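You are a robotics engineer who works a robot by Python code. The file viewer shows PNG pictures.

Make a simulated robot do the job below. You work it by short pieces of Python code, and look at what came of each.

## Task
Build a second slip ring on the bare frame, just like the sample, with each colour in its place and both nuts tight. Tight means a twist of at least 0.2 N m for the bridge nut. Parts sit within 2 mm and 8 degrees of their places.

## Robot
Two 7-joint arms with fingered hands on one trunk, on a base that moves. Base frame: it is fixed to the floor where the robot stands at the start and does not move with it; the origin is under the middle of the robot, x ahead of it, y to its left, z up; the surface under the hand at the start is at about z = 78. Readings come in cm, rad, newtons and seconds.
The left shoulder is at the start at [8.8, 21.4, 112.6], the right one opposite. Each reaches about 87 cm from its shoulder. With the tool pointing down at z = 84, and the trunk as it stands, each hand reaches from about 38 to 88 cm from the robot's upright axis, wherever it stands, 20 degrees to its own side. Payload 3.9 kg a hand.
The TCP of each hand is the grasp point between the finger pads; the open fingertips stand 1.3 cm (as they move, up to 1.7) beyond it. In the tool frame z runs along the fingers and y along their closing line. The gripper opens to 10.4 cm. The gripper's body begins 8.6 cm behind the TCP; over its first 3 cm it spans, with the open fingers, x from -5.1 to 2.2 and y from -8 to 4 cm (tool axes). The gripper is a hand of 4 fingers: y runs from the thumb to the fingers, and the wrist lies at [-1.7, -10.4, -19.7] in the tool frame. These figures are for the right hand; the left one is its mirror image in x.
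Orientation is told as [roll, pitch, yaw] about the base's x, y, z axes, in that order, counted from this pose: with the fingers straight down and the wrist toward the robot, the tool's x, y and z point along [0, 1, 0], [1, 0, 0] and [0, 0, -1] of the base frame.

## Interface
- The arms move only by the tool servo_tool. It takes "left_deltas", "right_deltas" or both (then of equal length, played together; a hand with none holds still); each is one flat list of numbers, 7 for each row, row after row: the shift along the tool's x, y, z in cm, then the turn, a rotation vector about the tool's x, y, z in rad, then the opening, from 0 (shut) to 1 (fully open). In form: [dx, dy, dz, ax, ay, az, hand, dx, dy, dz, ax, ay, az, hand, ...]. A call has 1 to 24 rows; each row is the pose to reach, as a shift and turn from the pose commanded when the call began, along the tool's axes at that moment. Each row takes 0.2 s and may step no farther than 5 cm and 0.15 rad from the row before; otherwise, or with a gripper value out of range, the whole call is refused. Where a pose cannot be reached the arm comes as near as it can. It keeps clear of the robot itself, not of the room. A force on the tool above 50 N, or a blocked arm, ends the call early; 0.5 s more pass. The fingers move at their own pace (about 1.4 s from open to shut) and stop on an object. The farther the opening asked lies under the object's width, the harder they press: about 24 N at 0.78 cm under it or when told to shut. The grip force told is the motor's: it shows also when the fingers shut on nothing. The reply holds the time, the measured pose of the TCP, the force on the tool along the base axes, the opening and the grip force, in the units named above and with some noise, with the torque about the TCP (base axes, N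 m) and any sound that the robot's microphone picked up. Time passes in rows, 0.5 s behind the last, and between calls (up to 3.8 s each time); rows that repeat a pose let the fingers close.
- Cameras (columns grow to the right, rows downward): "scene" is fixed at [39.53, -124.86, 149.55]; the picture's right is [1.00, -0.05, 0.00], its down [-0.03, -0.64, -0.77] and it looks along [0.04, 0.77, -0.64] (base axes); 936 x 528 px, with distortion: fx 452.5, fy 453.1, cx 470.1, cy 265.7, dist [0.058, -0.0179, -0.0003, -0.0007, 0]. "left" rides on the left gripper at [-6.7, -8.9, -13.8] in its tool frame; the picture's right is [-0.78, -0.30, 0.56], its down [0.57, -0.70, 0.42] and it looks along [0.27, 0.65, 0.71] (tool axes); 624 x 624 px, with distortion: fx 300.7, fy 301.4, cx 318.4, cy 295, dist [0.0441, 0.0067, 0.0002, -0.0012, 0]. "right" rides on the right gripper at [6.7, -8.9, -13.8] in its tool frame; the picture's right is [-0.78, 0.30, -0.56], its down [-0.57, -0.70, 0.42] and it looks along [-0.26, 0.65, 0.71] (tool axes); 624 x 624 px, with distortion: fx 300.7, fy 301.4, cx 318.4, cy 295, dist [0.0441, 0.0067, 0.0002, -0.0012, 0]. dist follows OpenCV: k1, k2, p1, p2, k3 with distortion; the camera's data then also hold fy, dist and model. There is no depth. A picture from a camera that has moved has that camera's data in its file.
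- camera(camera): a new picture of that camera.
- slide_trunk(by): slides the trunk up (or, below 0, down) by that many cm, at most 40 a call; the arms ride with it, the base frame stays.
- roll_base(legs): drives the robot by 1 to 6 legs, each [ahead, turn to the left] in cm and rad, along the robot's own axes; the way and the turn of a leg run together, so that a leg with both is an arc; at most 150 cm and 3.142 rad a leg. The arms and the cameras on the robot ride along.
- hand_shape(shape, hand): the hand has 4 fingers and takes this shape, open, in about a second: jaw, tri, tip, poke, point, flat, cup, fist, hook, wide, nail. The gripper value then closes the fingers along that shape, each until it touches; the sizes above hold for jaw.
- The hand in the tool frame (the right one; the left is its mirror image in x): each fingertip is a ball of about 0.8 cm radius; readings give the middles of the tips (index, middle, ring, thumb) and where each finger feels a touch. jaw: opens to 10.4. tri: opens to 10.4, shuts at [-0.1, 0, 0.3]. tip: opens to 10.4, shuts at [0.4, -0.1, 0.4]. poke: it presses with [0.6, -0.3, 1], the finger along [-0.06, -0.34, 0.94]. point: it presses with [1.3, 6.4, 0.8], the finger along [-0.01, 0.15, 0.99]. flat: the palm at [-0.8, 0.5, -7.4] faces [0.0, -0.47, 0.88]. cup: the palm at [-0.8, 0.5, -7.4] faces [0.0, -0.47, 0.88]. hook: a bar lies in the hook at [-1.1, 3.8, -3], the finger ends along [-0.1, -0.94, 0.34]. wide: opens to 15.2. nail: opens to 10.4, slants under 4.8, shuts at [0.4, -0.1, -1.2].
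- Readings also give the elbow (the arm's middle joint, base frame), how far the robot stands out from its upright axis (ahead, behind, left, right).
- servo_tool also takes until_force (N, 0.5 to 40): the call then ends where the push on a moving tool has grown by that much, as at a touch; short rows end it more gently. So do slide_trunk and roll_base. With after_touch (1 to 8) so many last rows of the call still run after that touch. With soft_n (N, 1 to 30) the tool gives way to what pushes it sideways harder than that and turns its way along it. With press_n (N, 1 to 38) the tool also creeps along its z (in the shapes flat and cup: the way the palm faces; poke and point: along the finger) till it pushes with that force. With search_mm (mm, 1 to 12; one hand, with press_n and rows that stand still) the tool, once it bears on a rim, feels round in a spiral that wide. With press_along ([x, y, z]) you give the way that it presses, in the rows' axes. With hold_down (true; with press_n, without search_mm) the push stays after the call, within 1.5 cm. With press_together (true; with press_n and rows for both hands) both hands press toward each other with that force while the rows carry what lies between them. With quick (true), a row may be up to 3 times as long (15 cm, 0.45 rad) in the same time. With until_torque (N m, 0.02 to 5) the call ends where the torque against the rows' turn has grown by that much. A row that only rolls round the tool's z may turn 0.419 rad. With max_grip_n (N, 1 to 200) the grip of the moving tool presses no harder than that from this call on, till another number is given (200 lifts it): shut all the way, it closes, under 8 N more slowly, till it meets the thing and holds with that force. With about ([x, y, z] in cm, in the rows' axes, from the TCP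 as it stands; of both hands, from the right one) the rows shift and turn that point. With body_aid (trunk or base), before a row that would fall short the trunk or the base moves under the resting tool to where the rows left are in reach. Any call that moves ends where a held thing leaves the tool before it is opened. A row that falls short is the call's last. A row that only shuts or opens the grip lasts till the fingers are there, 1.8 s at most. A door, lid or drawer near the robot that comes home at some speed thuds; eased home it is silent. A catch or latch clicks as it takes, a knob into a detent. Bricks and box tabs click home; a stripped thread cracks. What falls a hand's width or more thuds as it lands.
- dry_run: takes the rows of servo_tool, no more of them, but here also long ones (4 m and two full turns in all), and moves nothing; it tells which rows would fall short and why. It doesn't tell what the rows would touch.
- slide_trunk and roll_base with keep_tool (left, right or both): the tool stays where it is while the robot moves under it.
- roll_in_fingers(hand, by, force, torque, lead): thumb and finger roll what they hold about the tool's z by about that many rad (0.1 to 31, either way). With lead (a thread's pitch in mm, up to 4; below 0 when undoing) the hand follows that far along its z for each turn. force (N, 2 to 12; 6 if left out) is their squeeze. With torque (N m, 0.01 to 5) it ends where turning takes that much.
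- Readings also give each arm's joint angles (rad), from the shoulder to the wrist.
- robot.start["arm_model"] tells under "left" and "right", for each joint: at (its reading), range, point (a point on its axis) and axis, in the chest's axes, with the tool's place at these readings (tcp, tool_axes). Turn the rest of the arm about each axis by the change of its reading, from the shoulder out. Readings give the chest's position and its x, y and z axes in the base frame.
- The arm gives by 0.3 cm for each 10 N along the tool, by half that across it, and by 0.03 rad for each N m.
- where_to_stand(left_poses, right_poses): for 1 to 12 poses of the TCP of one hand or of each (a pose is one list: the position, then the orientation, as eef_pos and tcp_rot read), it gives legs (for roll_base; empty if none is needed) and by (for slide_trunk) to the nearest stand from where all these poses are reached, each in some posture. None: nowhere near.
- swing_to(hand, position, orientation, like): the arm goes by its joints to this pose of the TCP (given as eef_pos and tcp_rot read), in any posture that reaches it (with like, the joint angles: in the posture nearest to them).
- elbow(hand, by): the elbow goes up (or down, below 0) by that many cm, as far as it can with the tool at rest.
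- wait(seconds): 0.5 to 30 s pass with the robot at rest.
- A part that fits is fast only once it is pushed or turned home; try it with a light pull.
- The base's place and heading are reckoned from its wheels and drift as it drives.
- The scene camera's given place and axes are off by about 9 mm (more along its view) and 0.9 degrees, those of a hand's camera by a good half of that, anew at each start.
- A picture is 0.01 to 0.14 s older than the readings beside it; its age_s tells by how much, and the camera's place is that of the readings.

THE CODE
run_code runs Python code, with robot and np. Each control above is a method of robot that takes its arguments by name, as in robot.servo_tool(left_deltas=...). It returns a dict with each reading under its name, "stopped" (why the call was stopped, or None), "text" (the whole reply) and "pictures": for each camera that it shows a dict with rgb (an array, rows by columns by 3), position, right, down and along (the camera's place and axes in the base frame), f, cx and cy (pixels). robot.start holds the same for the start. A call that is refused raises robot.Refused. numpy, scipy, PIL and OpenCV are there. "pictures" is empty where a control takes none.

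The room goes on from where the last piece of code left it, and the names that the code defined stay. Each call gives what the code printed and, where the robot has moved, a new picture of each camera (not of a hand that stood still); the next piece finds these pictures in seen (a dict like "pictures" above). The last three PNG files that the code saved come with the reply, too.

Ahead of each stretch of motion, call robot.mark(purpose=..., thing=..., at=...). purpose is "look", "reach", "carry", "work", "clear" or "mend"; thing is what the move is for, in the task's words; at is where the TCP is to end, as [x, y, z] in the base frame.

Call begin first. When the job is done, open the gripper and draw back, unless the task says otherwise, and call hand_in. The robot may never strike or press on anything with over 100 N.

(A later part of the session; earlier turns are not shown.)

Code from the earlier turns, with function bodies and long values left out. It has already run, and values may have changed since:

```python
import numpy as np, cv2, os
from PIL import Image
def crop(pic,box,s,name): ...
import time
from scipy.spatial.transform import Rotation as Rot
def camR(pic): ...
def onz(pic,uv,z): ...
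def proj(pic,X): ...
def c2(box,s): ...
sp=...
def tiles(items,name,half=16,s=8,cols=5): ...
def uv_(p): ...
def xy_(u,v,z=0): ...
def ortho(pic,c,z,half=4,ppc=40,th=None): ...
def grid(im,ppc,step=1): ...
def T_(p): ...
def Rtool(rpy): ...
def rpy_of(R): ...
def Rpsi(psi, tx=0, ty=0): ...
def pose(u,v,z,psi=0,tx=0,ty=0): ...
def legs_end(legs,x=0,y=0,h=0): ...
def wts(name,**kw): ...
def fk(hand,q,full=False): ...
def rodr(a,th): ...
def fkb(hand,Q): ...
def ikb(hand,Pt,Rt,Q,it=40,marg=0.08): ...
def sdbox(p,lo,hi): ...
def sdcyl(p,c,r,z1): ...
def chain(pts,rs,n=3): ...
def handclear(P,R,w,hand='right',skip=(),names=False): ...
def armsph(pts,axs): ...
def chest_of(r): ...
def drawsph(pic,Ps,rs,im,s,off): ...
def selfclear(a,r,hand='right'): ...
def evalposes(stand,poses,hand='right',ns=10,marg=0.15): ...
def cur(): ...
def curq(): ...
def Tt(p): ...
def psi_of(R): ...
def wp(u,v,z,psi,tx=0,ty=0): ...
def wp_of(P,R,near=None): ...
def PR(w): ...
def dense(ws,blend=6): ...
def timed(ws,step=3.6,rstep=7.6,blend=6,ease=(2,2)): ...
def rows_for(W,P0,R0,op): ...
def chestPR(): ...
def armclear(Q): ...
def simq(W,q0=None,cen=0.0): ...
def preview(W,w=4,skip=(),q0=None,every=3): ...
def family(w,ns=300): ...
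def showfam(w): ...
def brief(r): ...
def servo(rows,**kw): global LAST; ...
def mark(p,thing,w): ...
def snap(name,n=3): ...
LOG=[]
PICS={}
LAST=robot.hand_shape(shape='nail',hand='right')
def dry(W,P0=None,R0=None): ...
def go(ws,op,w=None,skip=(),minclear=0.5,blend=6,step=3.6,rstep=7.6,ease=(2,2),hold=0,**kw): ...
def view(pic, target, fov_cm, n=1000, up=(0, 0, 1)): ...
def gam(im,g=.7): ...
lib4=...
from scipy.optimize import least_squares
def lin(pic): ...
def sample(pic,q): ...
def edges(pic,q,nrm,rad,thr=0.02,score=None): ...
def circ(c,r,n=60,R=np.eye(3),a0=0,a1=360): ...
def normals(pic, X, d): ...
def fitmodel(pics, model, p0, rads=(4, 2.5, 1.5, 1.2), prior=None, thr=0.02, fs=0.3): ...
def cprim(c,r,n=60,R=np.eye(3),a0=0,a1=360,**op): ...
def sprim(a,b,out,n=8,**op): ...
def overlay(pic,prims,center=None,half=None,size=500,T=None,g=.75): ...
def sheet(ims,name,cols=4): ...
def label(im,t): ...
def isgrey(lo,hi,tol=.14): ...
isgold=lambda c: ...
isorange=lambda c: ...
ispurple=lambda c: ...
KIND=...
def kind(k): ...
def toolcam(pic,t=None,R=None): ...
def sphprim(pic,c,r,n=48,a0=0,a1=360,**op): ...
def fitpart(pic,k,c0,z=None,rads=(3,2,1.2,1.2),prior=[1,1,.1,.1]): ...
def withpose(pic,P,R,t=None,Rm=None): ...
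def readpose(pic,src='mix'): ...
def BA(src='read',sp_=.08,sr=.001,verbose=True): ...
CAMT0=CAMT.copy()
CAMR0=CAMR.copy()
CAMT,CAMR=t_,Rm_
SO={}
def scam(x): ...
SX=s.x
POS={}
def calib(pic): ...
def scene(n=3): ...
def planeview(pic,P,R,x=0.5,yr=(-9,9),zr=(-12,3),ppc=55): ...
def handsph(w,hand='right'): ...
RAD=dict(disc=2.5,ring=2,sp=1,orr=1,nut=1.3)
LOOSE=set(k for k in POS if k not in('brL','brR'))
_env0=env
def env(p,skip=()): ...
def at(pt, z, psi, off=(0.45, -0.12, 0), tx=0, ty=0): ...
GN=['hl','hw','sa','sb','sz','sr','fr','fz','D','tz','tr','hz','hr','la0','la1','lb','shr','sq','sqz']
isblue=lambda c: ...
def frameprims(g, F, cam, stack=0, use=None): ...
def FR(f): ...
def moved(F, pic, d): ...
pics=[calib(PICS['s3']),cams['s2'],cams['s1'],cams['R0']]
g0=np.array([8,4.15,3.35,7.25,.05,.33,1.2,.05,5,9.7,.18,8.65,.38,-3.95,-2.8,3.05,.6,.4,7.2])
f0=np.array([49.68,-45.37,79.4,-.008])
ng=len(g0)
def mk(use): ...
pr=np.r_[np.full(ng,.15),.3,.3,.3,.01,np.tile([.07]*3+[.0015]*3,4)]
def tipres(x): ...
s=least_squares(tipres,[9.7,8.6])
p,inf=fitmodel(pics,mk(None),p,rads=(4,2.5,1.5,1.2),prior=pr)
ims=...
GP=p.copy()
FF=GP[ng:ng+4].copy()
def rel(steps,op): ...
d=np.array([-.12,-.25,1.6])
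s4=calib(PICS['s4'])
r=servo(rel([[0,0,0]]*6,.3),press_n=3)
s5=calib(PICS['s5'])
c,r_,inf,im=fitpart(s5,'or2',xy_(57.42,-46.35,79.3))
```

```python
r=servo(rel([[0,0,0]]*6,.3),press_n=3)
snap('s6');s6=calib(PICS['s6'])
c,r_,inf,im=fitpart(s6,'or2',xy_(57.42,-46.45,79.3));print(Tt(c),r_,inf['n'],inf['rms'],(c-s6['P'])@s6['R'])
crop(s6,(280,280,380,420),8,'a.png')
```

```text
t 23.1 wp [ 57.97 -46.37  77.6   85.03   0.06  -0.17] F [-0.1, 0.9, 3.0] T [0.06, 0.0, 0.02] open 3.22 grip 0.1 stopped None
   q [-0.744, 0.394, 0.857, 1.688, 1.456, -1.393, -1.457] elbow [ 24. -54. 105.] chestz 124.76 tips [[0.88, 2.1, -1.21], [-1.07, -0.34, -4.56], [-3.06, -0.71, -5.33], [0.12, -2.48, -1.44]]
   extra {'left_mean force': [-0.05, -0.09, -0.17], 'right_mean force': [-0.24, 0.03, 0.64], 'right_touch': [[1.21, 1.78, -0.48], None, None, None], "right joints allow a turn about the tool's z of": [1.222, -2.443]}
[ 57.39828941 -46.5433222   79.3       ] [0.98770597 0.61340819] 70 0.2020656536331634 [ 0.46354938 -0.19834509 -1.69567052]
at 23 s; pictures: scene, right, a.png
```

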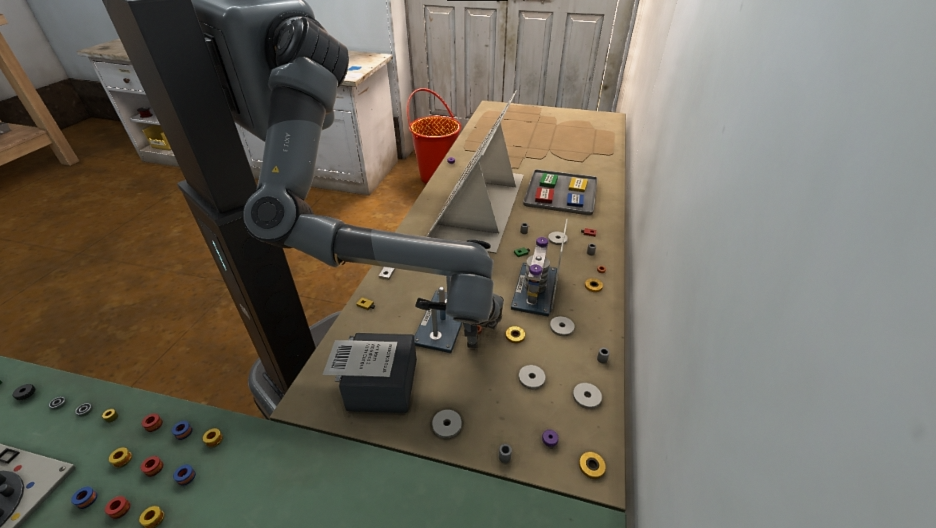

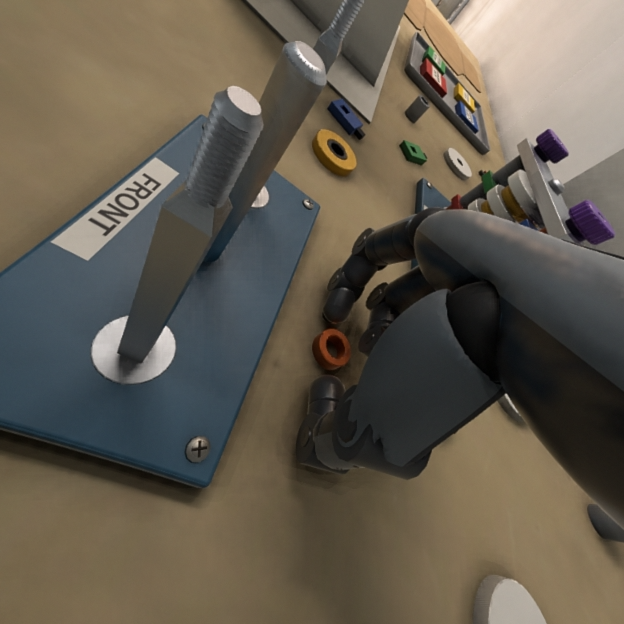

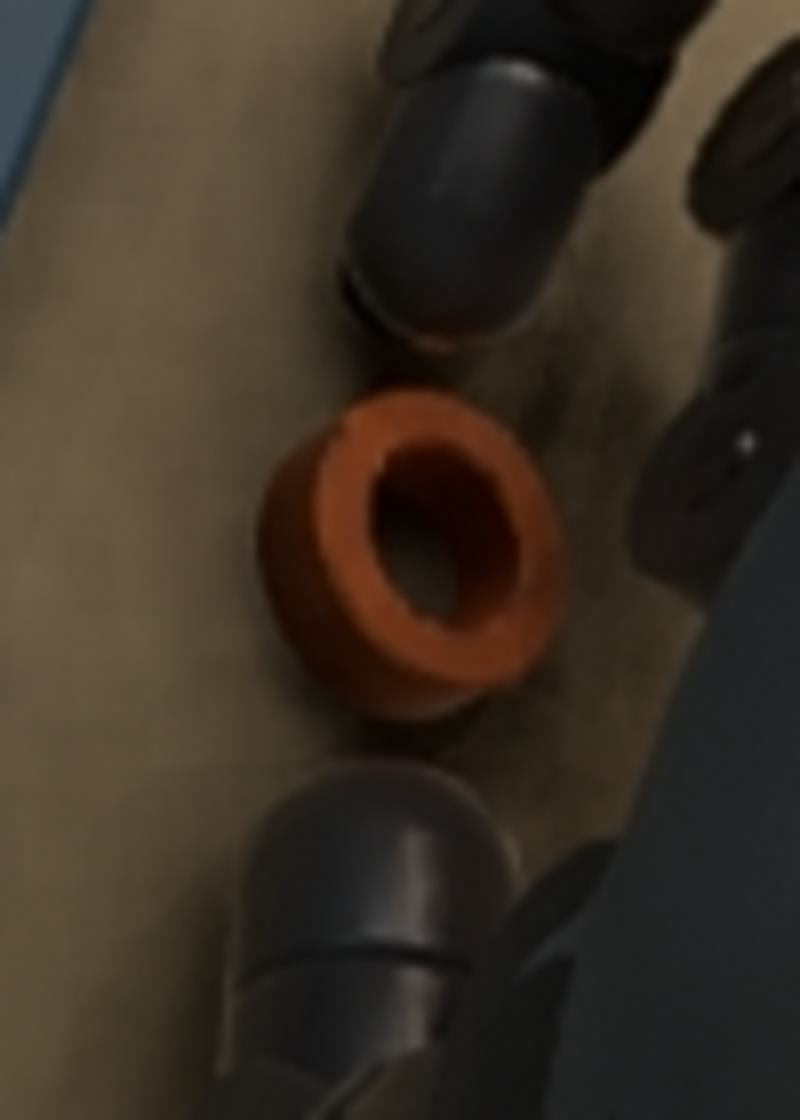

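```python
r=servo(rel([[0,0,0]],0),press_n=3,max_grip_n=5)
snap('s7')
mark('carry','orange spacer',wp(49.7,-40.5,87,40))
r=servo(rel([[0,0,-.8],[0,0,-1.6],[0,0,-2.4]],0))
snap('s8')
sheet([gam(cv2.resize(PICS[n]['rgb'][280:420,280:380],None,fx=7,fy=7,interpolation=cv2.INTER_CUBIC)) for n in['s7','s8']],'a.png',2)
```

```text
t 24.0 wp [ 57.98 -46.38  77.63  85.03   0.17  -0.17] F [0.0, -0.2, 3.9] T [0.0, 0.03, 0.05] open 1.74 grip 2.6 stopped None
   q [-0.744, 0.394, 0.857, 1.688, 1.454, -1.393, -1.457] elbow [ 25. -53. 105.] chestz 124.75 tips [[0.8, 1.29, -1.17], [-1.07, -0.34, -4.56], [-3.06, -0.71, -5.33], [0.06, -1.85, -1.35]]
   extra {'right_touch': [[0.7, 1.17, -0.79], None, None, [0.36, -1.23, -0.79]], "right joints allow a turn about the tool's z of": [1.222, -2.443]}
t 25.1 wp [ 58.   -46.31  79.91  84.86   0.06  -0.29] F [-0.9, -0.4, 0.9] T [-0.01, -0.05, 0.0] open 1.42 grip 2.8 stopped None
   q [-0.773, 0.396, 0.885, 1.752, 1.473, -1.419, -1.41] elbow [ 24. -54. 106.] chestz 124.75 tips [[0.78, 1.18, -1.19], [-1.07, -0.28, -5.2], [-2.99, -0.59, -5.96], [-0.04, -1.9, -1.32]]
   extra {'right_touch': [[0.43, 0.77, -1.02], None, None, [0.01, -1.19, -1.16]], "right joints allow a turn about the tool's z of": [1.222, -2.443]}
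at 25 s; pictures: scene, right, a.png
```

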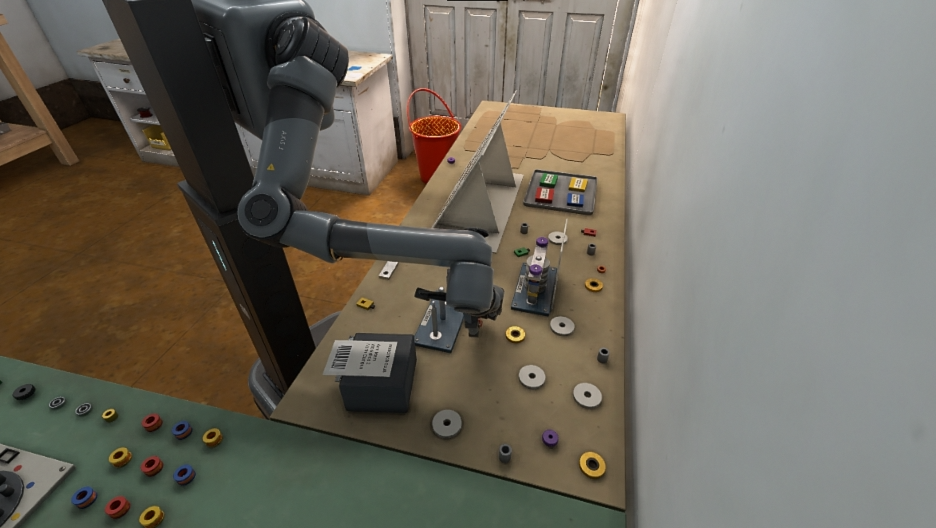

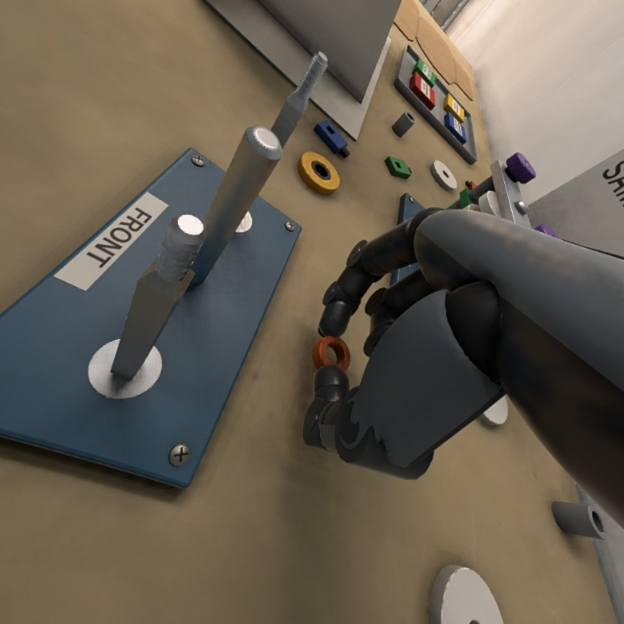

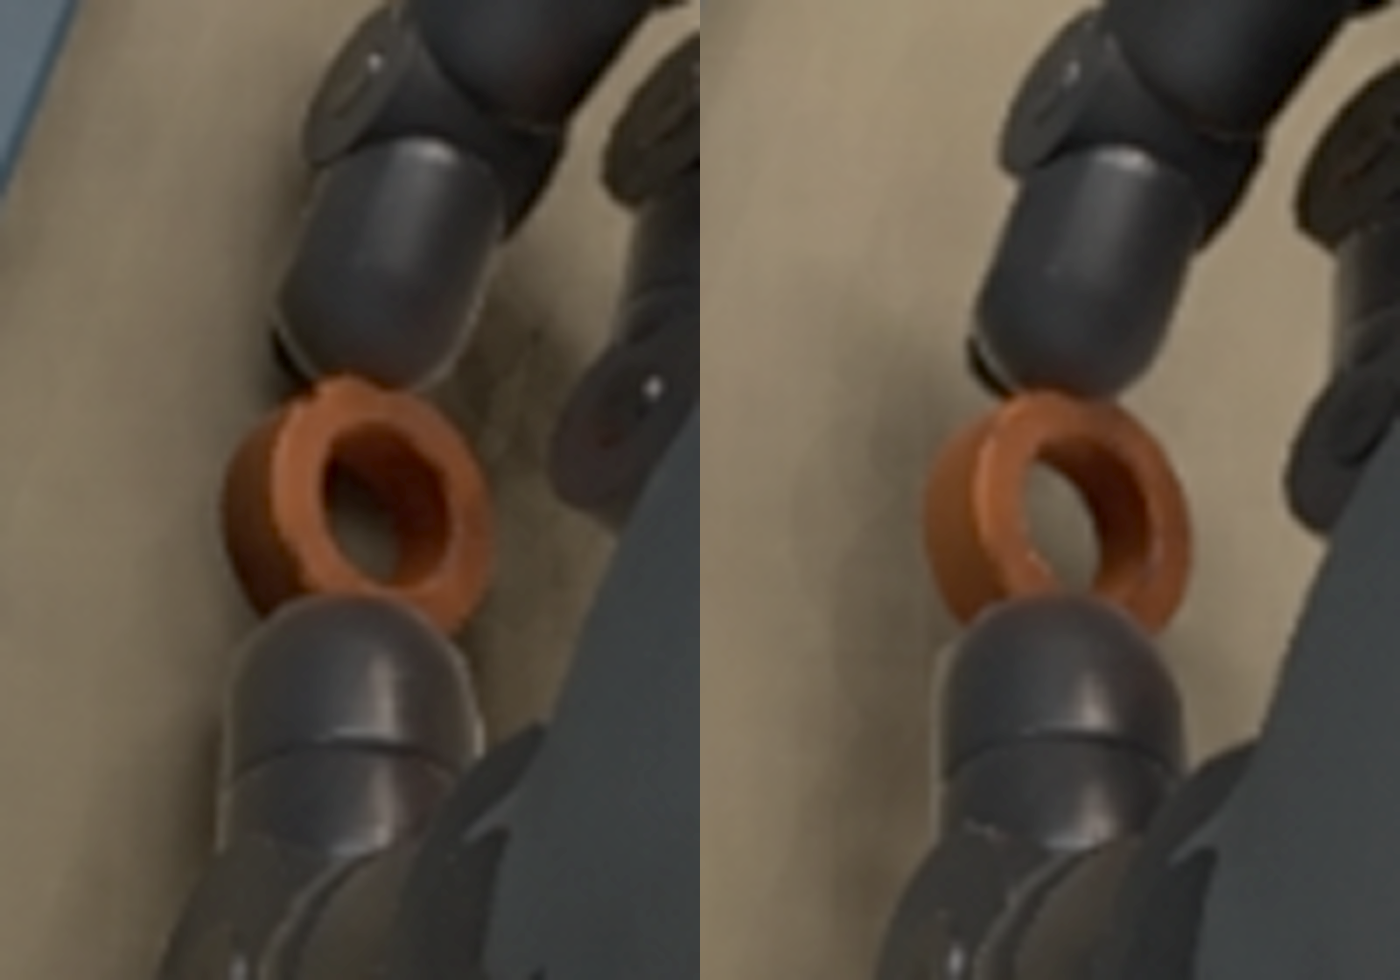

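```python
Ls=[PICS['s0']['read']]+LOG
cp=np.mean([l['chest position'] for l in Ls],0);cR=Rot.from_matrix([np.array(l['chest axes']).T for l in Ls]).mean().as_matrix()
print(cp,np.std([l['chest position'] for l in Ls],0))
for l in Ls:
    P,R=fk('right',np.array(l['right_joint angles']));P=cp+cR@P;R=cR@R
    print(l['time'],Tt(np.array(l['right_eef_pos'])-P).round(2),Rot.from_matrix(Rtool(l['right_tcp_rot'])@R.T).as_rotvec().round(4),Tt(P).round(2))
for n in PICS:
    if n!='R0':
        P1,R1=readpose(PICS[n],'read');P2,R2=readpose(PICS[n],'cam');print(n,Tt(P2-P1).round(2),Rot.from_matrix(R2@R1.T).as_rotvec().round(4))
```

```text
[ -5.528 -25.163 124.744] [0.02315167 0.04859012 0.03611094]
9.9 [ 0.04 -0.02  0.06] [ 0.0006 -0.0001  0.0005] [ 61.64 -13.76 122.38]
13.3 [-0.05 -0.01 -0.08] [-0.0013  0.0002 -0.0021] [ 59.52 -30.98 109.59]
15.6 [-0.01 -0.03  0.08] [0.0001 0.0005 0.0006] [ 60.17 -44.49  91.93]
17.6 [-0.06 -0.02  0.05] [0.002  0.0011 0.0001] [ 57.84 -46.07  80.82]
18.4 [-0.11 -0.08  0.05] [-0.0022  0.0002 -0.0006] [ 57.96 -46.32  79.34]
20.1 [-0.04  0.02 -0.07] [-0.0004  0.0007  0.0021] [ 57.97 -46.4   78.66]
21.6 [ 0.11 -0.02  0.12] [-0.0015 -0.0006  0.0021] [ 57.98 -46.34  77.97]
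23.1 [-0.01 -0.04  0.04] [-0.0011 -0.0001  0.0009] [ 57.98 -46.32  77.56]
24.0 [-0.   -0.01  0.08] [-0.001   0.0002  0.0008] [ 57.98 -46.37  77.55]
25.1 [ 0.03 -0.01  0.03] [ 0.0002 -0.0033 -0.0004] [ 57.97 -46.3   79.88]
s0 [ 0.06 -0.   -0.03] [ 0.0003  0.0005 -0.0002]
s1 [ 0.02 -0.07  0.16] [ 0.0005 -0.0022 -0.0009]
s2 [ 0.05  0.04 -0.11] [-0.0035 -0.0012 -0.0009]
s3 [0.05 0.14 0.11] [-0.0031 -0.0023 -0.0007]
s4 [-0.01 -0.06  0.17] [ 0.0019 -0.0017 -0.001 ]
s5 [-0.08 -0.02 -0.01] [ 0.0004 -0.0013 -0.0036]
s6 [-0.16 -0.06  0.01] [ 0.0001 -0.0003 -0.0018]
s7 [-0.17 -0.05  0.01] [ 0.0012 -0.0011 -0.0021]
s8 [-0.05  0.02  0.01] [0.0012 0.0019 0.0001]
at 25 s; pictures: none, as the robot has not moved
```

```python
lib9=r'''
CHP=cp.copy();CHR=cR.copy();CHZ=[cp[2]]
def fkpose(l):
    P,R=fk('right',np.array(l['right_joint angles']));c=CHP.copy();z=l['chest position'][2]
    k=min(CHZ,key=lambda k:abs(k-z));c[2]=k if abs(k-z)<.15 else z
    return c+CHR@P,CHR@R
def bestpose(l,pic=None):
    P1=np.array(l['right_eef_pos'],float);R1=Rtool(l['right_tcp_rot'])
    if l['time']<5: return P1,R1
    P2,R2=fkpose(l);Ps=[P1,P2];Rs=[R1,R2];w=[.45,.4];wr=[.45,.45]
    if pic is not None:
        Rs.append(camR(pic)@CAMR0.T);Ps.append(pic['position']-R2@CAMT0);w.append(.15);wr.append(.1)
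    return np.average(Ps,0,w),Rot.from_matrix(np.array(Rs)).mean(wr).as_matrix()
def calib(pic): return withpose(pic,*bestpose(pic['read'],pic))
def cur(): return bestpose(LAST)
def retarget(prims,Pc,Rc,pic):
    M=camR(pic)@Rc.T;p0=pic['position']
    return [((X-Pc)@M.T+p0,o@M.T,t@M.T,op) for X,o,t,op in prims]
def partprims(k,c,dim,a,R=np.eye(3),bottom=True,n=36):
    kk=KIND[k];r,ri,h=dim;m=[]
    if k!='nut': m.append(cprim(c,ri,n*2//3,R,score=kk['si'],outside=kk['col']))
    m.append(cprim(c,r,n,R,a0=a+80,a1=a+280,score=kk['so'],inside=kk['col']))
    if bottom: m.append(cprim(c-R[:,2]*h,r,n*2//3,R,a0=a-70,a1=a+70,thr=.015,w=.6,**({'score':kk['so']} if k in('orr','ring') else {})))
    return m
'''
exec(lib9)
VIS={'s0':['disc1','sp1','sp2'],'s1':['disc1','sp1','sp2','ring1','ring3','or2','disc4','sp3'],'s2':['disc1','sp1','ring1','ring3','or2','ring4','disc3'],
's3':['ring1','or2','sp1','disc1','sp4'],'s4':['ring1','or2','sp1','disc1'],'s5':['ring1','or2','sp1','disc1'],'s6':['ring1','or2','sp1','disc1'],'s8':['ring1','sp1','disc1','sp4']}
bp=[calib(PICS[n]) for n in VIS];pk=sorted({k for v in VIS.values() for k in v});kds=['disc','ring','sp','orr']
for i,q in enumerate(bp): q['i']=i
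def unp(p):
    o={};i=0
    for nm,n in[('he',6),('g',ng),('f',4),('zt',1),('dim',12),('xy',2*len(pk)),('d',6*len(bp))]: o[nm]=p[i:i+n];i+=n
    return o
def camof(o,pic):
    d=o['d'][6*pic['i']:6*pic['i']+6];P=pic['P']+d[:3];R=Rot.from_rotvec(d[3:]).as_matrix()@pic['R']
    return P+R@(CAMT0+o['he'][:3]),R@CAMR0@Rot.from_rotvec(o['he'][3:]).as_matrix()
def bam(p,pic):
    o=unp(p);Pc,Rc=camof(o,pic);m=[]
    if pic['name']!='s0': m=frameprims(o['g'],FR(o['f']),pic['position'])
    for k in VIS[pic['name']]:
        dim=o['dim'].reshape(4,3)[kds.index(kind(k))];j=pk.index(k);c=xy_(o['xy'][2*j],o['xy'][2*j+1],o['zt'][0]+dim[2])
        to=pic['position']-xy_(*POS[k]);m+=partprims(kind(k),c,dim,np.degrees(np.arctan2(to[1],to[0])),bottom=(k=='or2' or k=='ring1') and pic['name']>'s2')
    return retarget(m,Pc,Rc,pic)
he0=np.r_[CAMT-CAMT0,Rot.from_matrix(CAMR0.T@CAMR).as_rotvec()]
p=np.r_[he0,GP[:ng],FF,78.55,[2.5,.65,.8,2,1,.8,1,.6,2.4,1,.62,.8],np.array([POS[k][:2] for k in pk]).ravel(),np.zeros(6*len(bp))]
pr=np.r_[[.5]*3,[.01]*3,np.full(ng,.15),.5,.5,.5,.01,.5,[.1]*12,[.5]*(2*len(pk)),np.tile([.04]*3+[.001]*3,len(bp))]
t=time.time()
# prior strength: edge residuals are many and correlated, so priors are tightened
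p,inf=fitmodel(bp,bam,p,rads=(5,3,1.5),prior=pr/3)
o=unp(p);print(time.time()-t,inf['n'],inf['of'],inf['rms'])
print('he',o['he'][:3].round(2),np.degrees(o['he'][3:]).round(2),'zt',o['zt'],'f',o['f'],o['dim'].round(3));print(dict(zip(GN,o['g'].round(3).tolist())));print(o['d'].reshape(-1,6).round(4))
BP=p.copy()
sheet([overlay(q,bam(p,q),center=(220,260),half=240,size=800,T=T) for q,T in zip(bp,inf['T']) if q['name'] in('s3','s6')],'a.png',2)
```

```text
214.6704969406128 3544 4756 0.19499658994551886
he [0.13 0.71 0.26] [-0.7   0.11  0.46] zt [78.6326404] f [ 49.86825015 -45.27536476  79.42827435  -0.0137697 ] [2.481 0.628 0.638 1.962 1.023 0.636 0.962 0.572 2.211 0.986 0.616 0.638]
{'hl': 7.976, 'hw': 4.166, 'sa': 3.315, 'sb': 7.135, 'sz': 0.135, 'sr': 0.377, 'fr': 1.175, 'fz': 0.089, 'D': 5.007, 'tz': 9.589, 'tr': 0.2, 'hz': 8.68, 'hr': 0.41, 'la0': -3.997, 'la1': -2.868, 'lb': 2.984, 'shr': 0.6, 'sq': 0.4, 'sqz': 7.2}
[[-0.005   0.008  -0.0045  0.0002  0.0002  0.0001]
 [ 0.0024 -0.0121  0.0011 -0.0002 -0.     -0.0007]
 [-0.0732 -0.0112 -0.0563  0.0002  0.0006  0.0003]
 [ 0.0251 -0.0344  0.0114 -0.     -0.0002  0.0001]
 [ 0.0128  0.0425  0.0427  0.0014 -0.0001 -0.0003]
 [-0.0172  0.0071  0.0082  0.0012 -0.0004  0.0001]
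 [-0.001  -0.0014 -0.0196  0.      0.     -0.0005]
 [-0.0232  0.007  -0.0044 -0.0003  0.0012  0.0012]]
at 25 s; pictures: a.png
```

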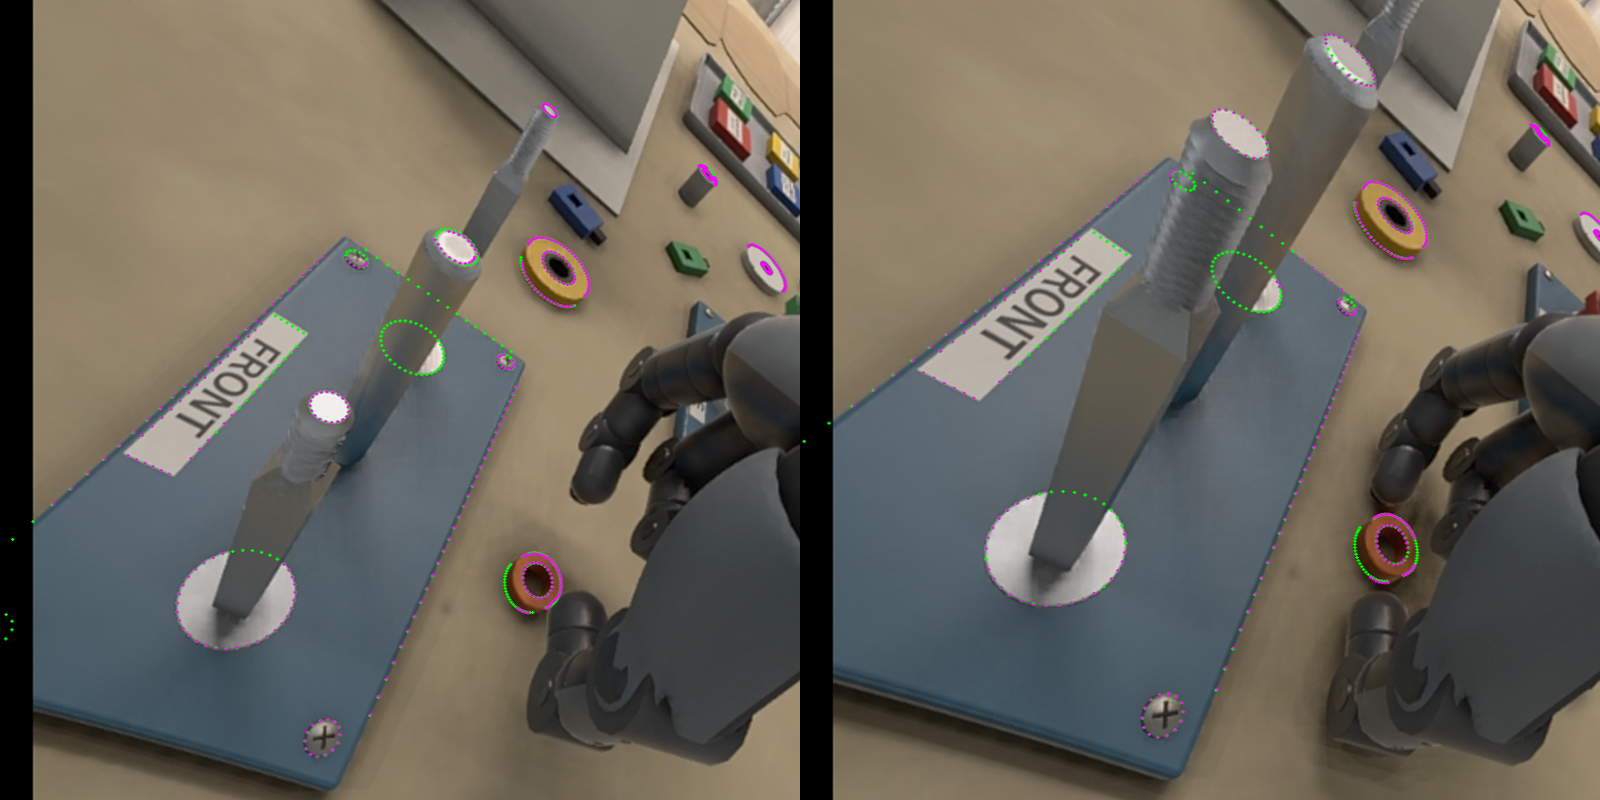

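```python
o=unp(BP);DZ=.41
CAMT=CAMT0+o['he'][:3]+[0,0,DZ];CAMR=CAMR0@Rot.from_rotvec(o['he'][3:]).as_matrix()
FG=dict(zip(GN,o['g']));FF=o['f'].copy();FF[2]-=DZ;ZT=78.06
ZTOP=o['zt'][0]+.638-DZ;print(ZTOP,FF)
KIND['disc'].update(r=2.49,ri=.64,h=.8);KIND['ring'].update(r=1.97,ri=1.02,h=.8);KIND['orr'].update(r=.99,ri=.62,h=.8);KIND['sp'].update(r=.98,ri=.6,h=2.4)
HT=dict(disc=.8,ring=.8,sp=2.4,orr=.8,nut=1.4)
# scene camera again from the adjusted points
Xn={k:xy_(o['xy'][2*j],o['xy'][2*j+1],ZT+HT[kind(k)]) for j,k in enumerate(pk)}
Xn['shaft']=FR(FF)[0]+[0,0,FG['hz']];SO['shaft']=np.array(sp['shaft_t']);Xn['pl']=FR(FF)[0]+FR(FF)[1]@[0,5,FG['tz']];SO['pl']=np.array(sp['postLt'])
ks=list(Xn)
s=least_squares(lambda x:np.r_[((proj(scam(x),[Xn[k] for k in ks])-[SO[k] for k in ks])/.3).ravel(),(x-SX)/[1,1,1,.01,.01,.01]],SX,loss='soft_l1')
SX=s.x;SC=scam(SX);print(SX.round(3),(s.fun[:-6]*.3).round(1))
for k in SO:
    if k in POS: POS[k]=Tt(Xn[k]) if k in Xn else Tt(onz(SC,SO[k],ZT+HT[kind(k)]))
for k in['yel','blu','grn','red','bridge','brL','brR']: POS[k]=Tt(onz(SC,sp[k],ZT+.8))
print({k:v.round(2).tolist() for k,v in POS.items()})
lib10=r'''
def tiltR(a,b): return Rot.from_rotvec([a,b,0]).as_matrix()@np.diag([1,-1,-1.])
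def inhand(pic,k,c0,prior=[.5,.5,.15,.1,.1],rads=(5,3,2,1.2),bottom=True,t0=(0,0)):
    tc=toolcam(pic);kk=KIND[k];to=np.diag([1,-1,-1.])@(CAMT-np.array(c0));a=np.degrees(np.arctan2(to[1],to[0]))
    model=lambda p,pic:partprims(k,p[:3],(kk['r'],kk['ri'],kk['h']),a,tiltR(p[3],p[4]),bottom,60)
    p,inf=fitmodel([tc],model,np.r_[c0,t0],rads=rads,prior=np.array(prior)/2)
    return p,inf,overlay(tc,model(p,tc),size=600,T=inf['T'][0])
'''
exec(lib10)
ims=[]
for n in['s6','s7','s8']:
    p,inf,im=inhand(PICS[n],'orr',[.3,-.2,-1.25]);print(n,p[:3].round(2),np.degrees(p[3:]).round(1),inf['n'],inf['of'],inf['rms']);ims.append(im)
for nm in['s0','s2','s8']:
    pic=toolcam(PICS[nm]);tips=np.array(pic['read']['right_fingertips'])
    ims.append(overlay(pic,[sphprim(pic,tips[i],.8) for i in ((0,3) if nm!='s0' else (0,))],size=600,g=.5))
sheet(ims,'a.png',3)
```

```text
78.86064039873456 [ 49.86825015 -45.27536476  79.01827435  -0.0137697 ]
[-3.706 -0.534  0.123  0.    -0.002 -0.013] [-0.3 -0.1  0.1 -0.   0.1  0.1  0.   0.2  0.1 -0.  -0.  -0.   0.2  0.   0.2 -0.1 -0.3  0.   0.   0.2 -1.  -0.4  0.1 -0.2 -0.   0.3]
{'disc1': [70.84, -9.74, 78.86], 'disc2': [74.73, -40.94, 78.86], 'disc3': [70.35, -55.29, 78.86], 'disc4': [80.64, -56.91, 78.86], 'disc5': [57.43, -68.44, 78.86], 'ring1': [53.84, -29.7, 78.86], 'ring2': [80.77, -26.26, 78.86], 'ring3': [65.57, -45.69, 78.86], 'ring4': [81.95, -69.71, 78.86], 'sp2': [79.53, -13.57, 80.46], 'sp3': [83.15, -47.5, 80.46], 'sp4': [67.98, -71.62, 80.46], 'or1': [82.38, -19.88, 78.86], 'or2': [57.59, -46.2, 78.86], 'nut1': [74.94, -67.13, 79.46], 'nut2': [31.85, 25.32, 79.46], 'sp1': [61.71, -8.5, 80.46], 'yel': [31.19, -44.5, 78.86], 'blu': [53.14, -22.79, 78.86], 'grn': [62.03, -18.08, 78.86], 'red': [79.59, -4.92, 78.86], 'bridge': [32.41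, -29.17, 78.86], 'brL': [32.43, -24.17, 78.86], 'brR': [32.32, -34.16, 78.86]}
s6 [ 0.34  0.16 -1.23] [-0.5  1.2] 97 140 0.18867547306603594
s7 [ 0.24 -0.08 -1.18] [-0.6  1.1] 49 140 0.24367920451276956
s8 [ 0.    0.12 -0.78] [ 2.8 -0.7] 64 140 0.2722448746955084
at 25 s; pictures: a.png
```

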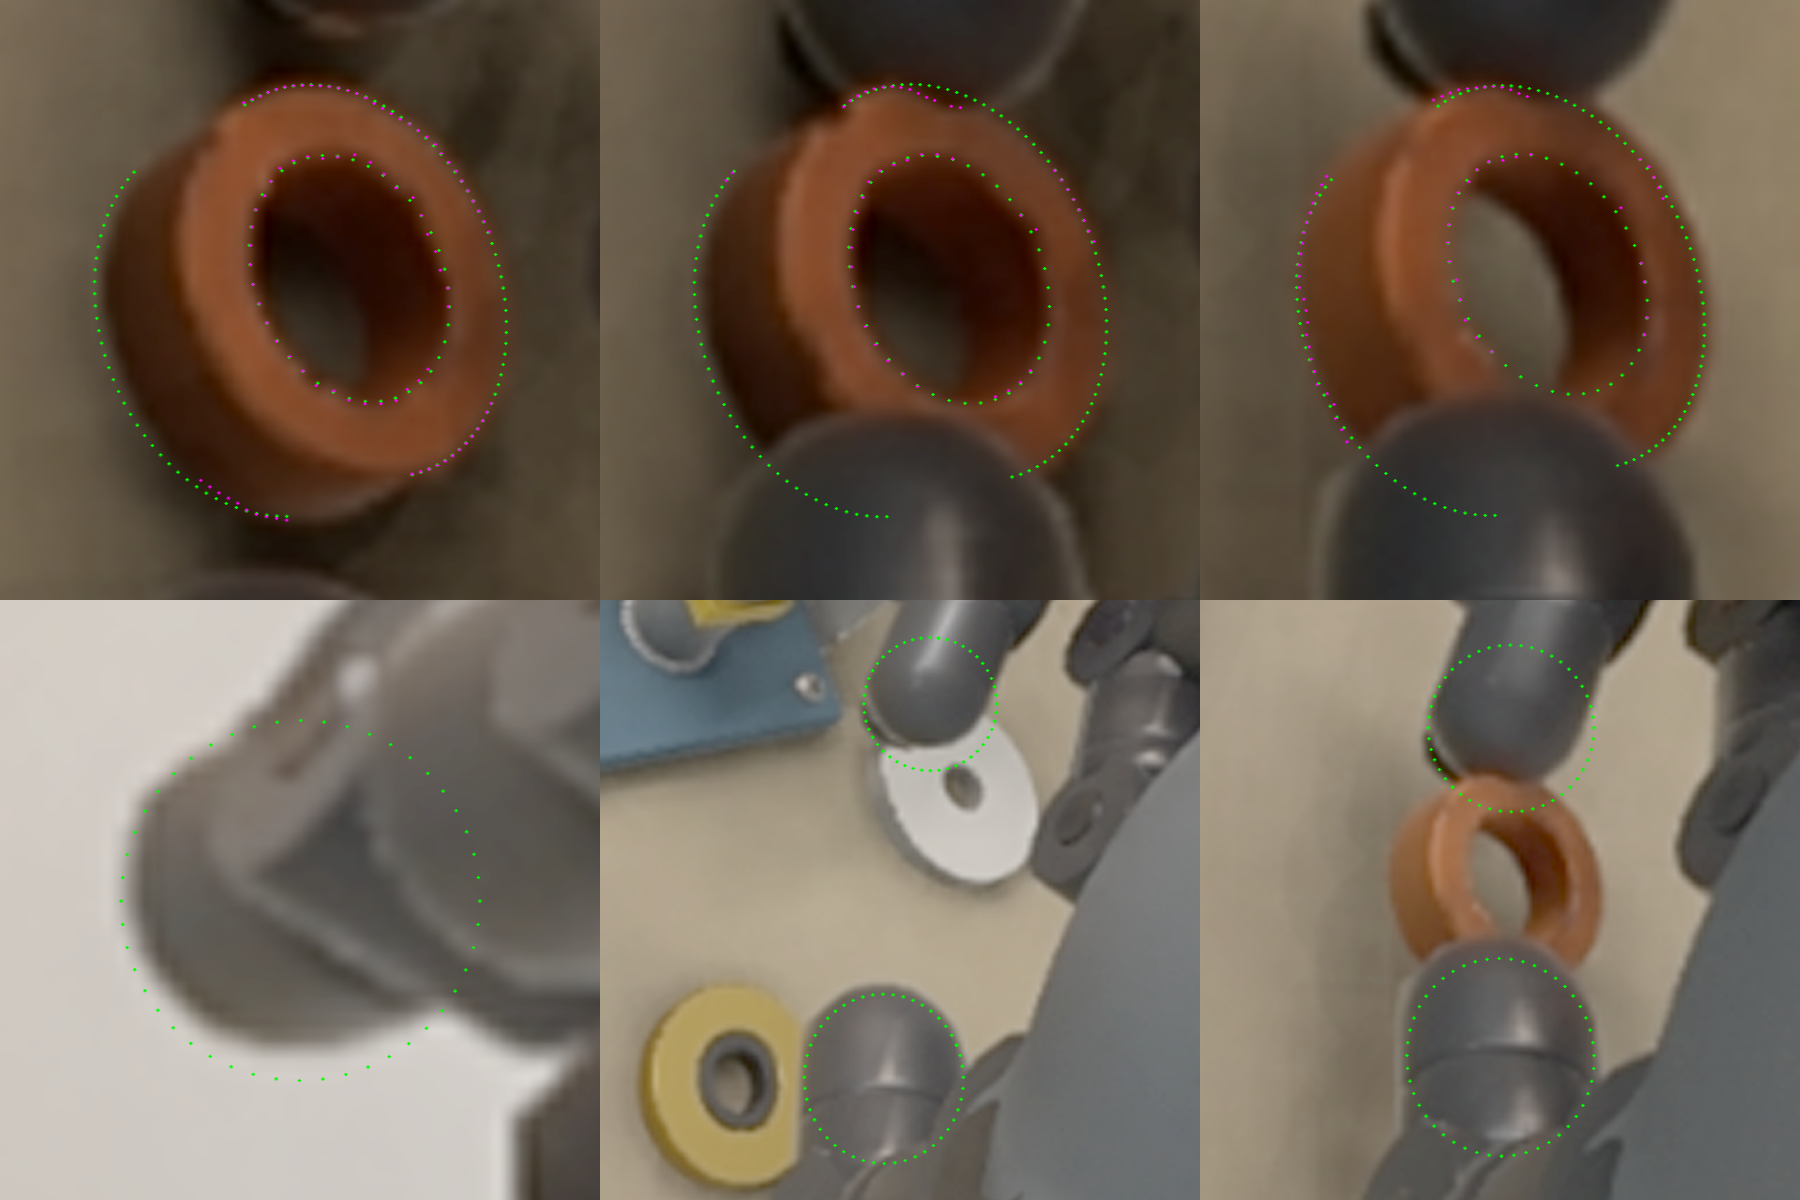

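```python
lib11=r'''
def FP(b,z=0,a=0): o,R=FR(FF);return Tt(o+R@np.array([a,b,z]))
_env0_old=_env0
def env(p,skip=()):
    o=_env0_old(p,skip)
    if 'frame' not in skip:
        o['frame']=np.minimum(sdcyl(p,FP(5),.56,87),sdcyl(p,FP(-5),.56,87))
        o['frame']=np.minimum(o['frame'],np.minimum(sdcyl(p,FP(5),.3,88.6),sdcyl(p,FP(-5),.3,88.6)))
        o['frame']=np.minimum(o['frame'],sdcyl(p,FP(0),.6,87.7))
    if 'stack' not in skip:
        o['stack']=np.minimum(sdcyl(p,FP(0),2.5,79.1+STK['C']),np.minimum(sdcyl(p,FP(5),1.6,79.1+STK['L']),sdcyl(p,FP(-5),1.6,79.1+STK['R'])))
    for k in LOOSE:
        if k in skip: continue
        c=POS[k]
        if k=='bridge': o[k]=sdbox(p,(c[0]-1.35,c[1]-6.6,77),(c[0]+1.35,c[1]+6.6,78.9))
        else: o[k]=sdcyl(p,c,RAD.get(kind(k),2.4),c[2])
    return o
def locate(pic,use=None,extra=None,sp_=.06,sr=.001,rads=(3,2,1.2)):
    c=calib(pic);F=FR(FF)
    def model(d,q):
        P=c['P']+d[:3];R=Rot.from_rotvec(d[3:]).as_matrix()@c['R']
        m=frameprims(FG,F,c['position'],use=use)+(extra(c) if extra else [])
        return retarget(m,P+R@CAMT,R@CAMR,c)
    d,inf=fitmodel([c],model,np.zeros(6),rads=rads,prior=np.array([sp_]*3+[sr]*3)/2)
    o=withpose(pic,c['P']+d[:3],Rot.from_rotvec(d[3:]).as_matrix()@c['R'])
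    print('locate',pic['name'],Tt(d[:3]).round(2),d[3:].round(4),inf['n'],round(inf['rms'],2))
    o['ov']=lambda center=(250,330),half=200,size=800:overlay(c,model(d,c),center,half,size,inf['T'][0])
    return o
def touchmid(l=None):
    t=(l or LAST).get('right_touch');t=[x for x in (t or []) if x is not None]
    return np.mean(t,0).round(2) if len(t)>1 else None
'''
exec(lib11);STK=dict(L=0,R=0,C=0)
LOOSE.discard('or2')
HOLD=np.array([.24,-.2,-.45])
wh=at(FP(5),89.7,45,HOLD);print(wh)
go([wp(57.5,-46,91,72),wp(53,-43,91.5,55),wh],0,w=2,blend=[6,3],skip=['table']);snap('s9')
c=locate(PICS['s9']);p,inf,im=inhand(PICS['s9'],'orr',[.24,-.2,-1.2],prior=[.5,.5,.02,.1,.1]);print(p.round(3),touchmid())
print('tip in tool',((xy_(*FP(5,FG['tz']))-c['P'])@c['R']).round(2))
Image.fromarray(np.hstack([c['ov'](size=900),cv2.resize(im,(900,900))])).save('a.png')
```

```text
[ 50.24822343 -40.30412303  89.25        45.           0.           0.        ]
rows 9 clear (np.float64(1.5), 'frame') every row is in reach
t 27.3 wp [ 50.33 -40.21  89.12  44.92   0.11  -0.06] F [0.2, -0.2, -0.9] T [0.02, -0.01, -0.01] open 1.25 grip 2.4 stopped None
   q [-1.037, -0.082, 0.806, 2.499, 1.059, -1.164, -0.571] elbow [  9. -50. 108.] chestz 124.7 tips [[0.79, 1.21, -1.08], [-1.11, -0.34, -5.5], [-3.03, -0.51, -6.22], [0.04, -1.76, -1.32]]
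   extra {'right_touch': [[0.58, 0.7, -1.01], None, None, [-0.04, -1.12, -1.14]], "right joints allow a turn about the tool's z of": [0.0, -3.491]}
   arm clear [np.float64(15.206991030780141), 'frame']
locate s9 [-0.12 -0.02  0.01] [ 0.0001 -0.0002 -0.    ] 176 0.33
[-0.161  0.324 -0.498  0.097  0.025] [ 0.27 -0.21 -1.08]
tip in tool [ 0.13 -0.15  0.54]
at 27 s; pictures: scene, right, a.png
```

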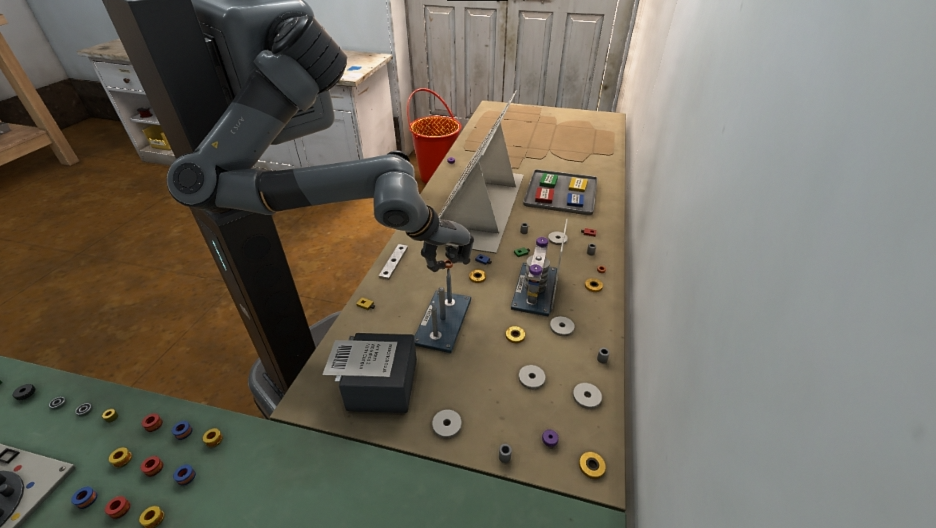

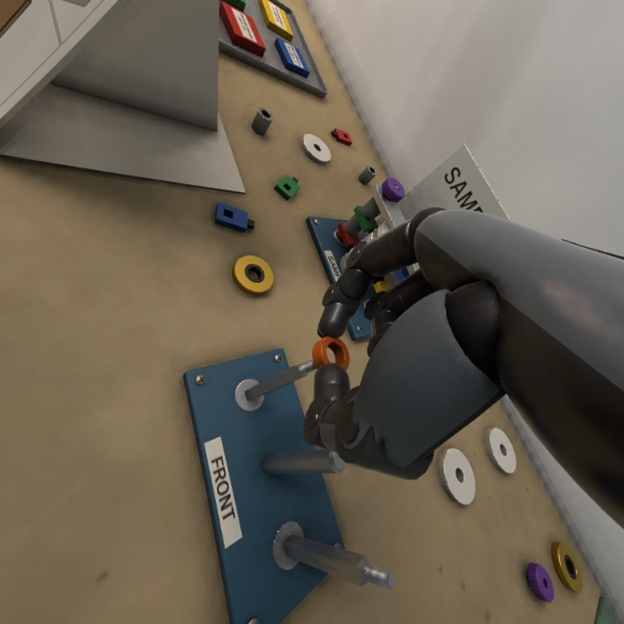

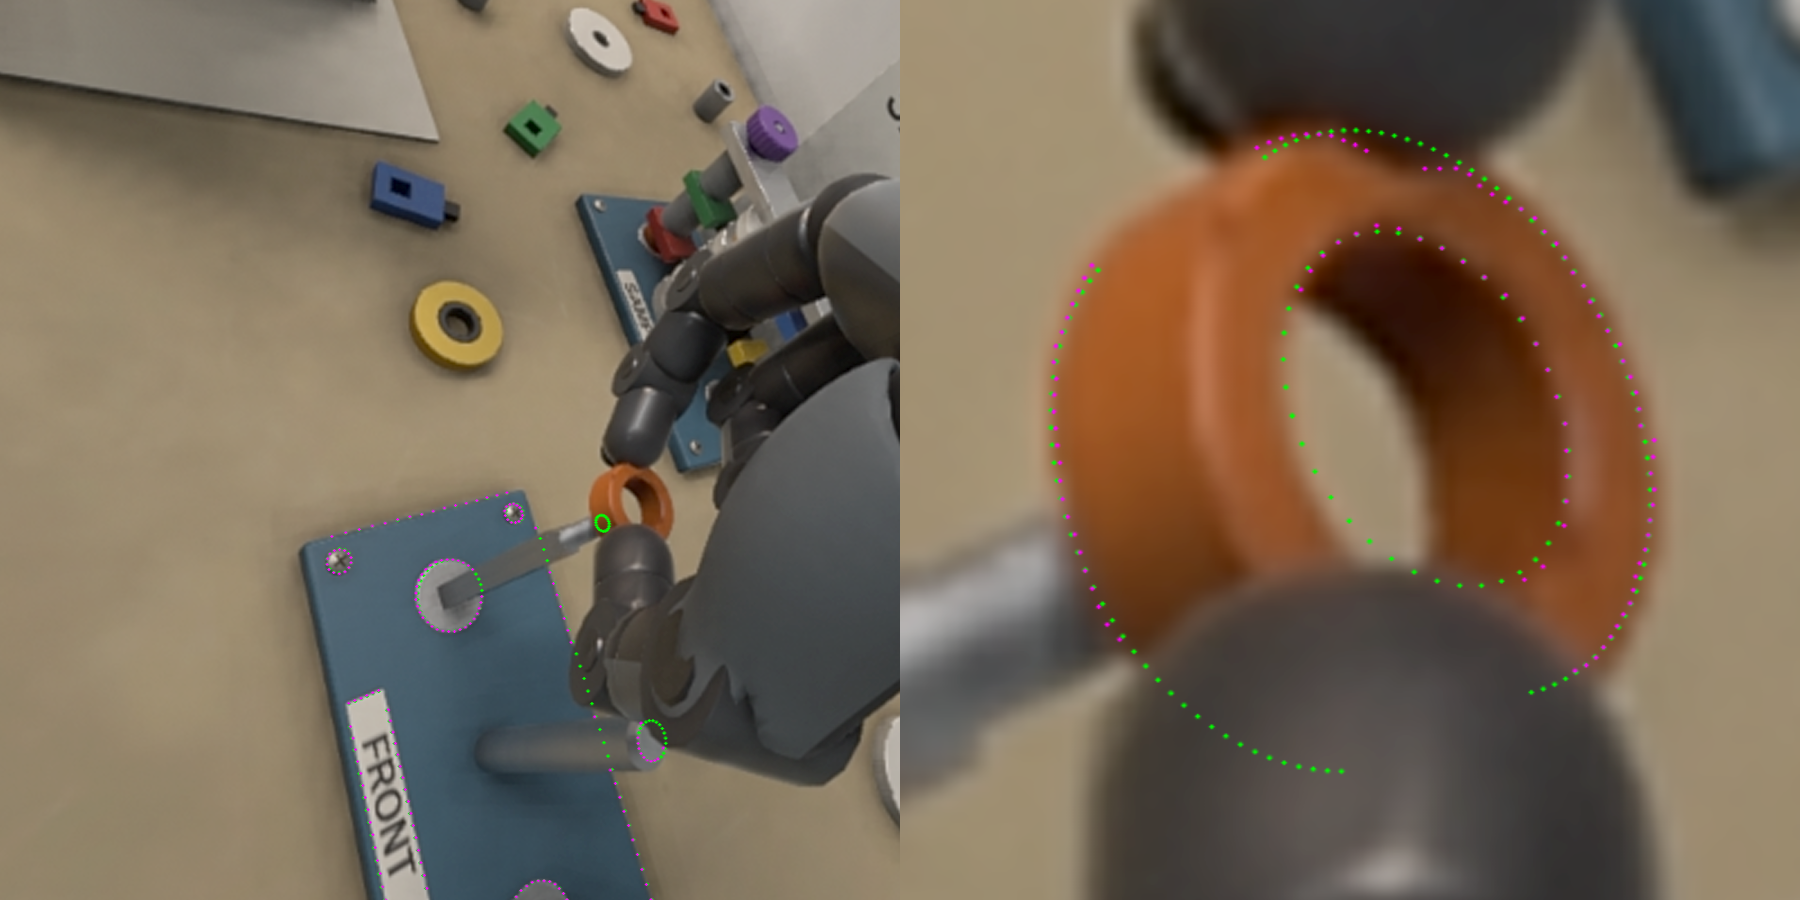

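```python
lib4=lib4.replace("""            if prior is not None: out.append((p-p0)/np.asarray(prior)*0.3)
            return np.concatenate(out)
        s=least_squares(res,p,loss='cauchy',f_scale=max(fs,rad/4),x_scale='jac');p=s.x""","""            r=np.concatenate(out);c=max(fs,rad/4);r=np.sign(r)*c*np.sqrt(np.log1p((r/c)**2))
            return r if prior is None else np.r_[r,(p-p0)/np.asarray(prior)*0.3]
        s=least_squares(res,p,x_scale='jac',max_nfev=25);p=s.x""")
KS=KIND;exec(lib4);KIND=KS
p,inf,im=inhand(PICS['s9'],'orr',[.24,-.2,-1.15],prior=[.5,.5,.02,.1,.1]);print(p.round(3))
dz=[.4,.9,1.4,1.9,2.4,2.9,3.4,3.9,4.4,4.8]
r=servo(rel([[-.1,0.02,z] for z in dz],0),until_force=3)
snap('s10');crop(PICS['s10'],(230,270,400,430),6,'a.png')
```

```text
[ 0.146 -0.099 -1.144  0.145  0.113]
t 29.7 wp [ 50.27 -40.32  84.5   45.03   0.23  -0.17] F [-0.8, 0.2, -0.3] T [0.01, -0.01, 0.0] open 1.28 grip 3.6 stopped None
   q [-1.093, -0.005, 0.658, 2.386, 1.026, -0.983, -0.583] elbow [  9. -52. 110.] chestz 124.75 tips [[0.79, 1.21, -1.08], [-1.19, -0.32, -5.29], [-2.98, -0.65, -5.99], [0.04, -1.76, -1.32]]
   extra {'right_touch': [[0.54, 0.65, -1.02], None, None, [-0.02, -1.17, -1.18]], "right joints allow a turn about the tool's z of": [0.175, -3.665]}
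at 30 s; pictures: scene, right, a.png
```

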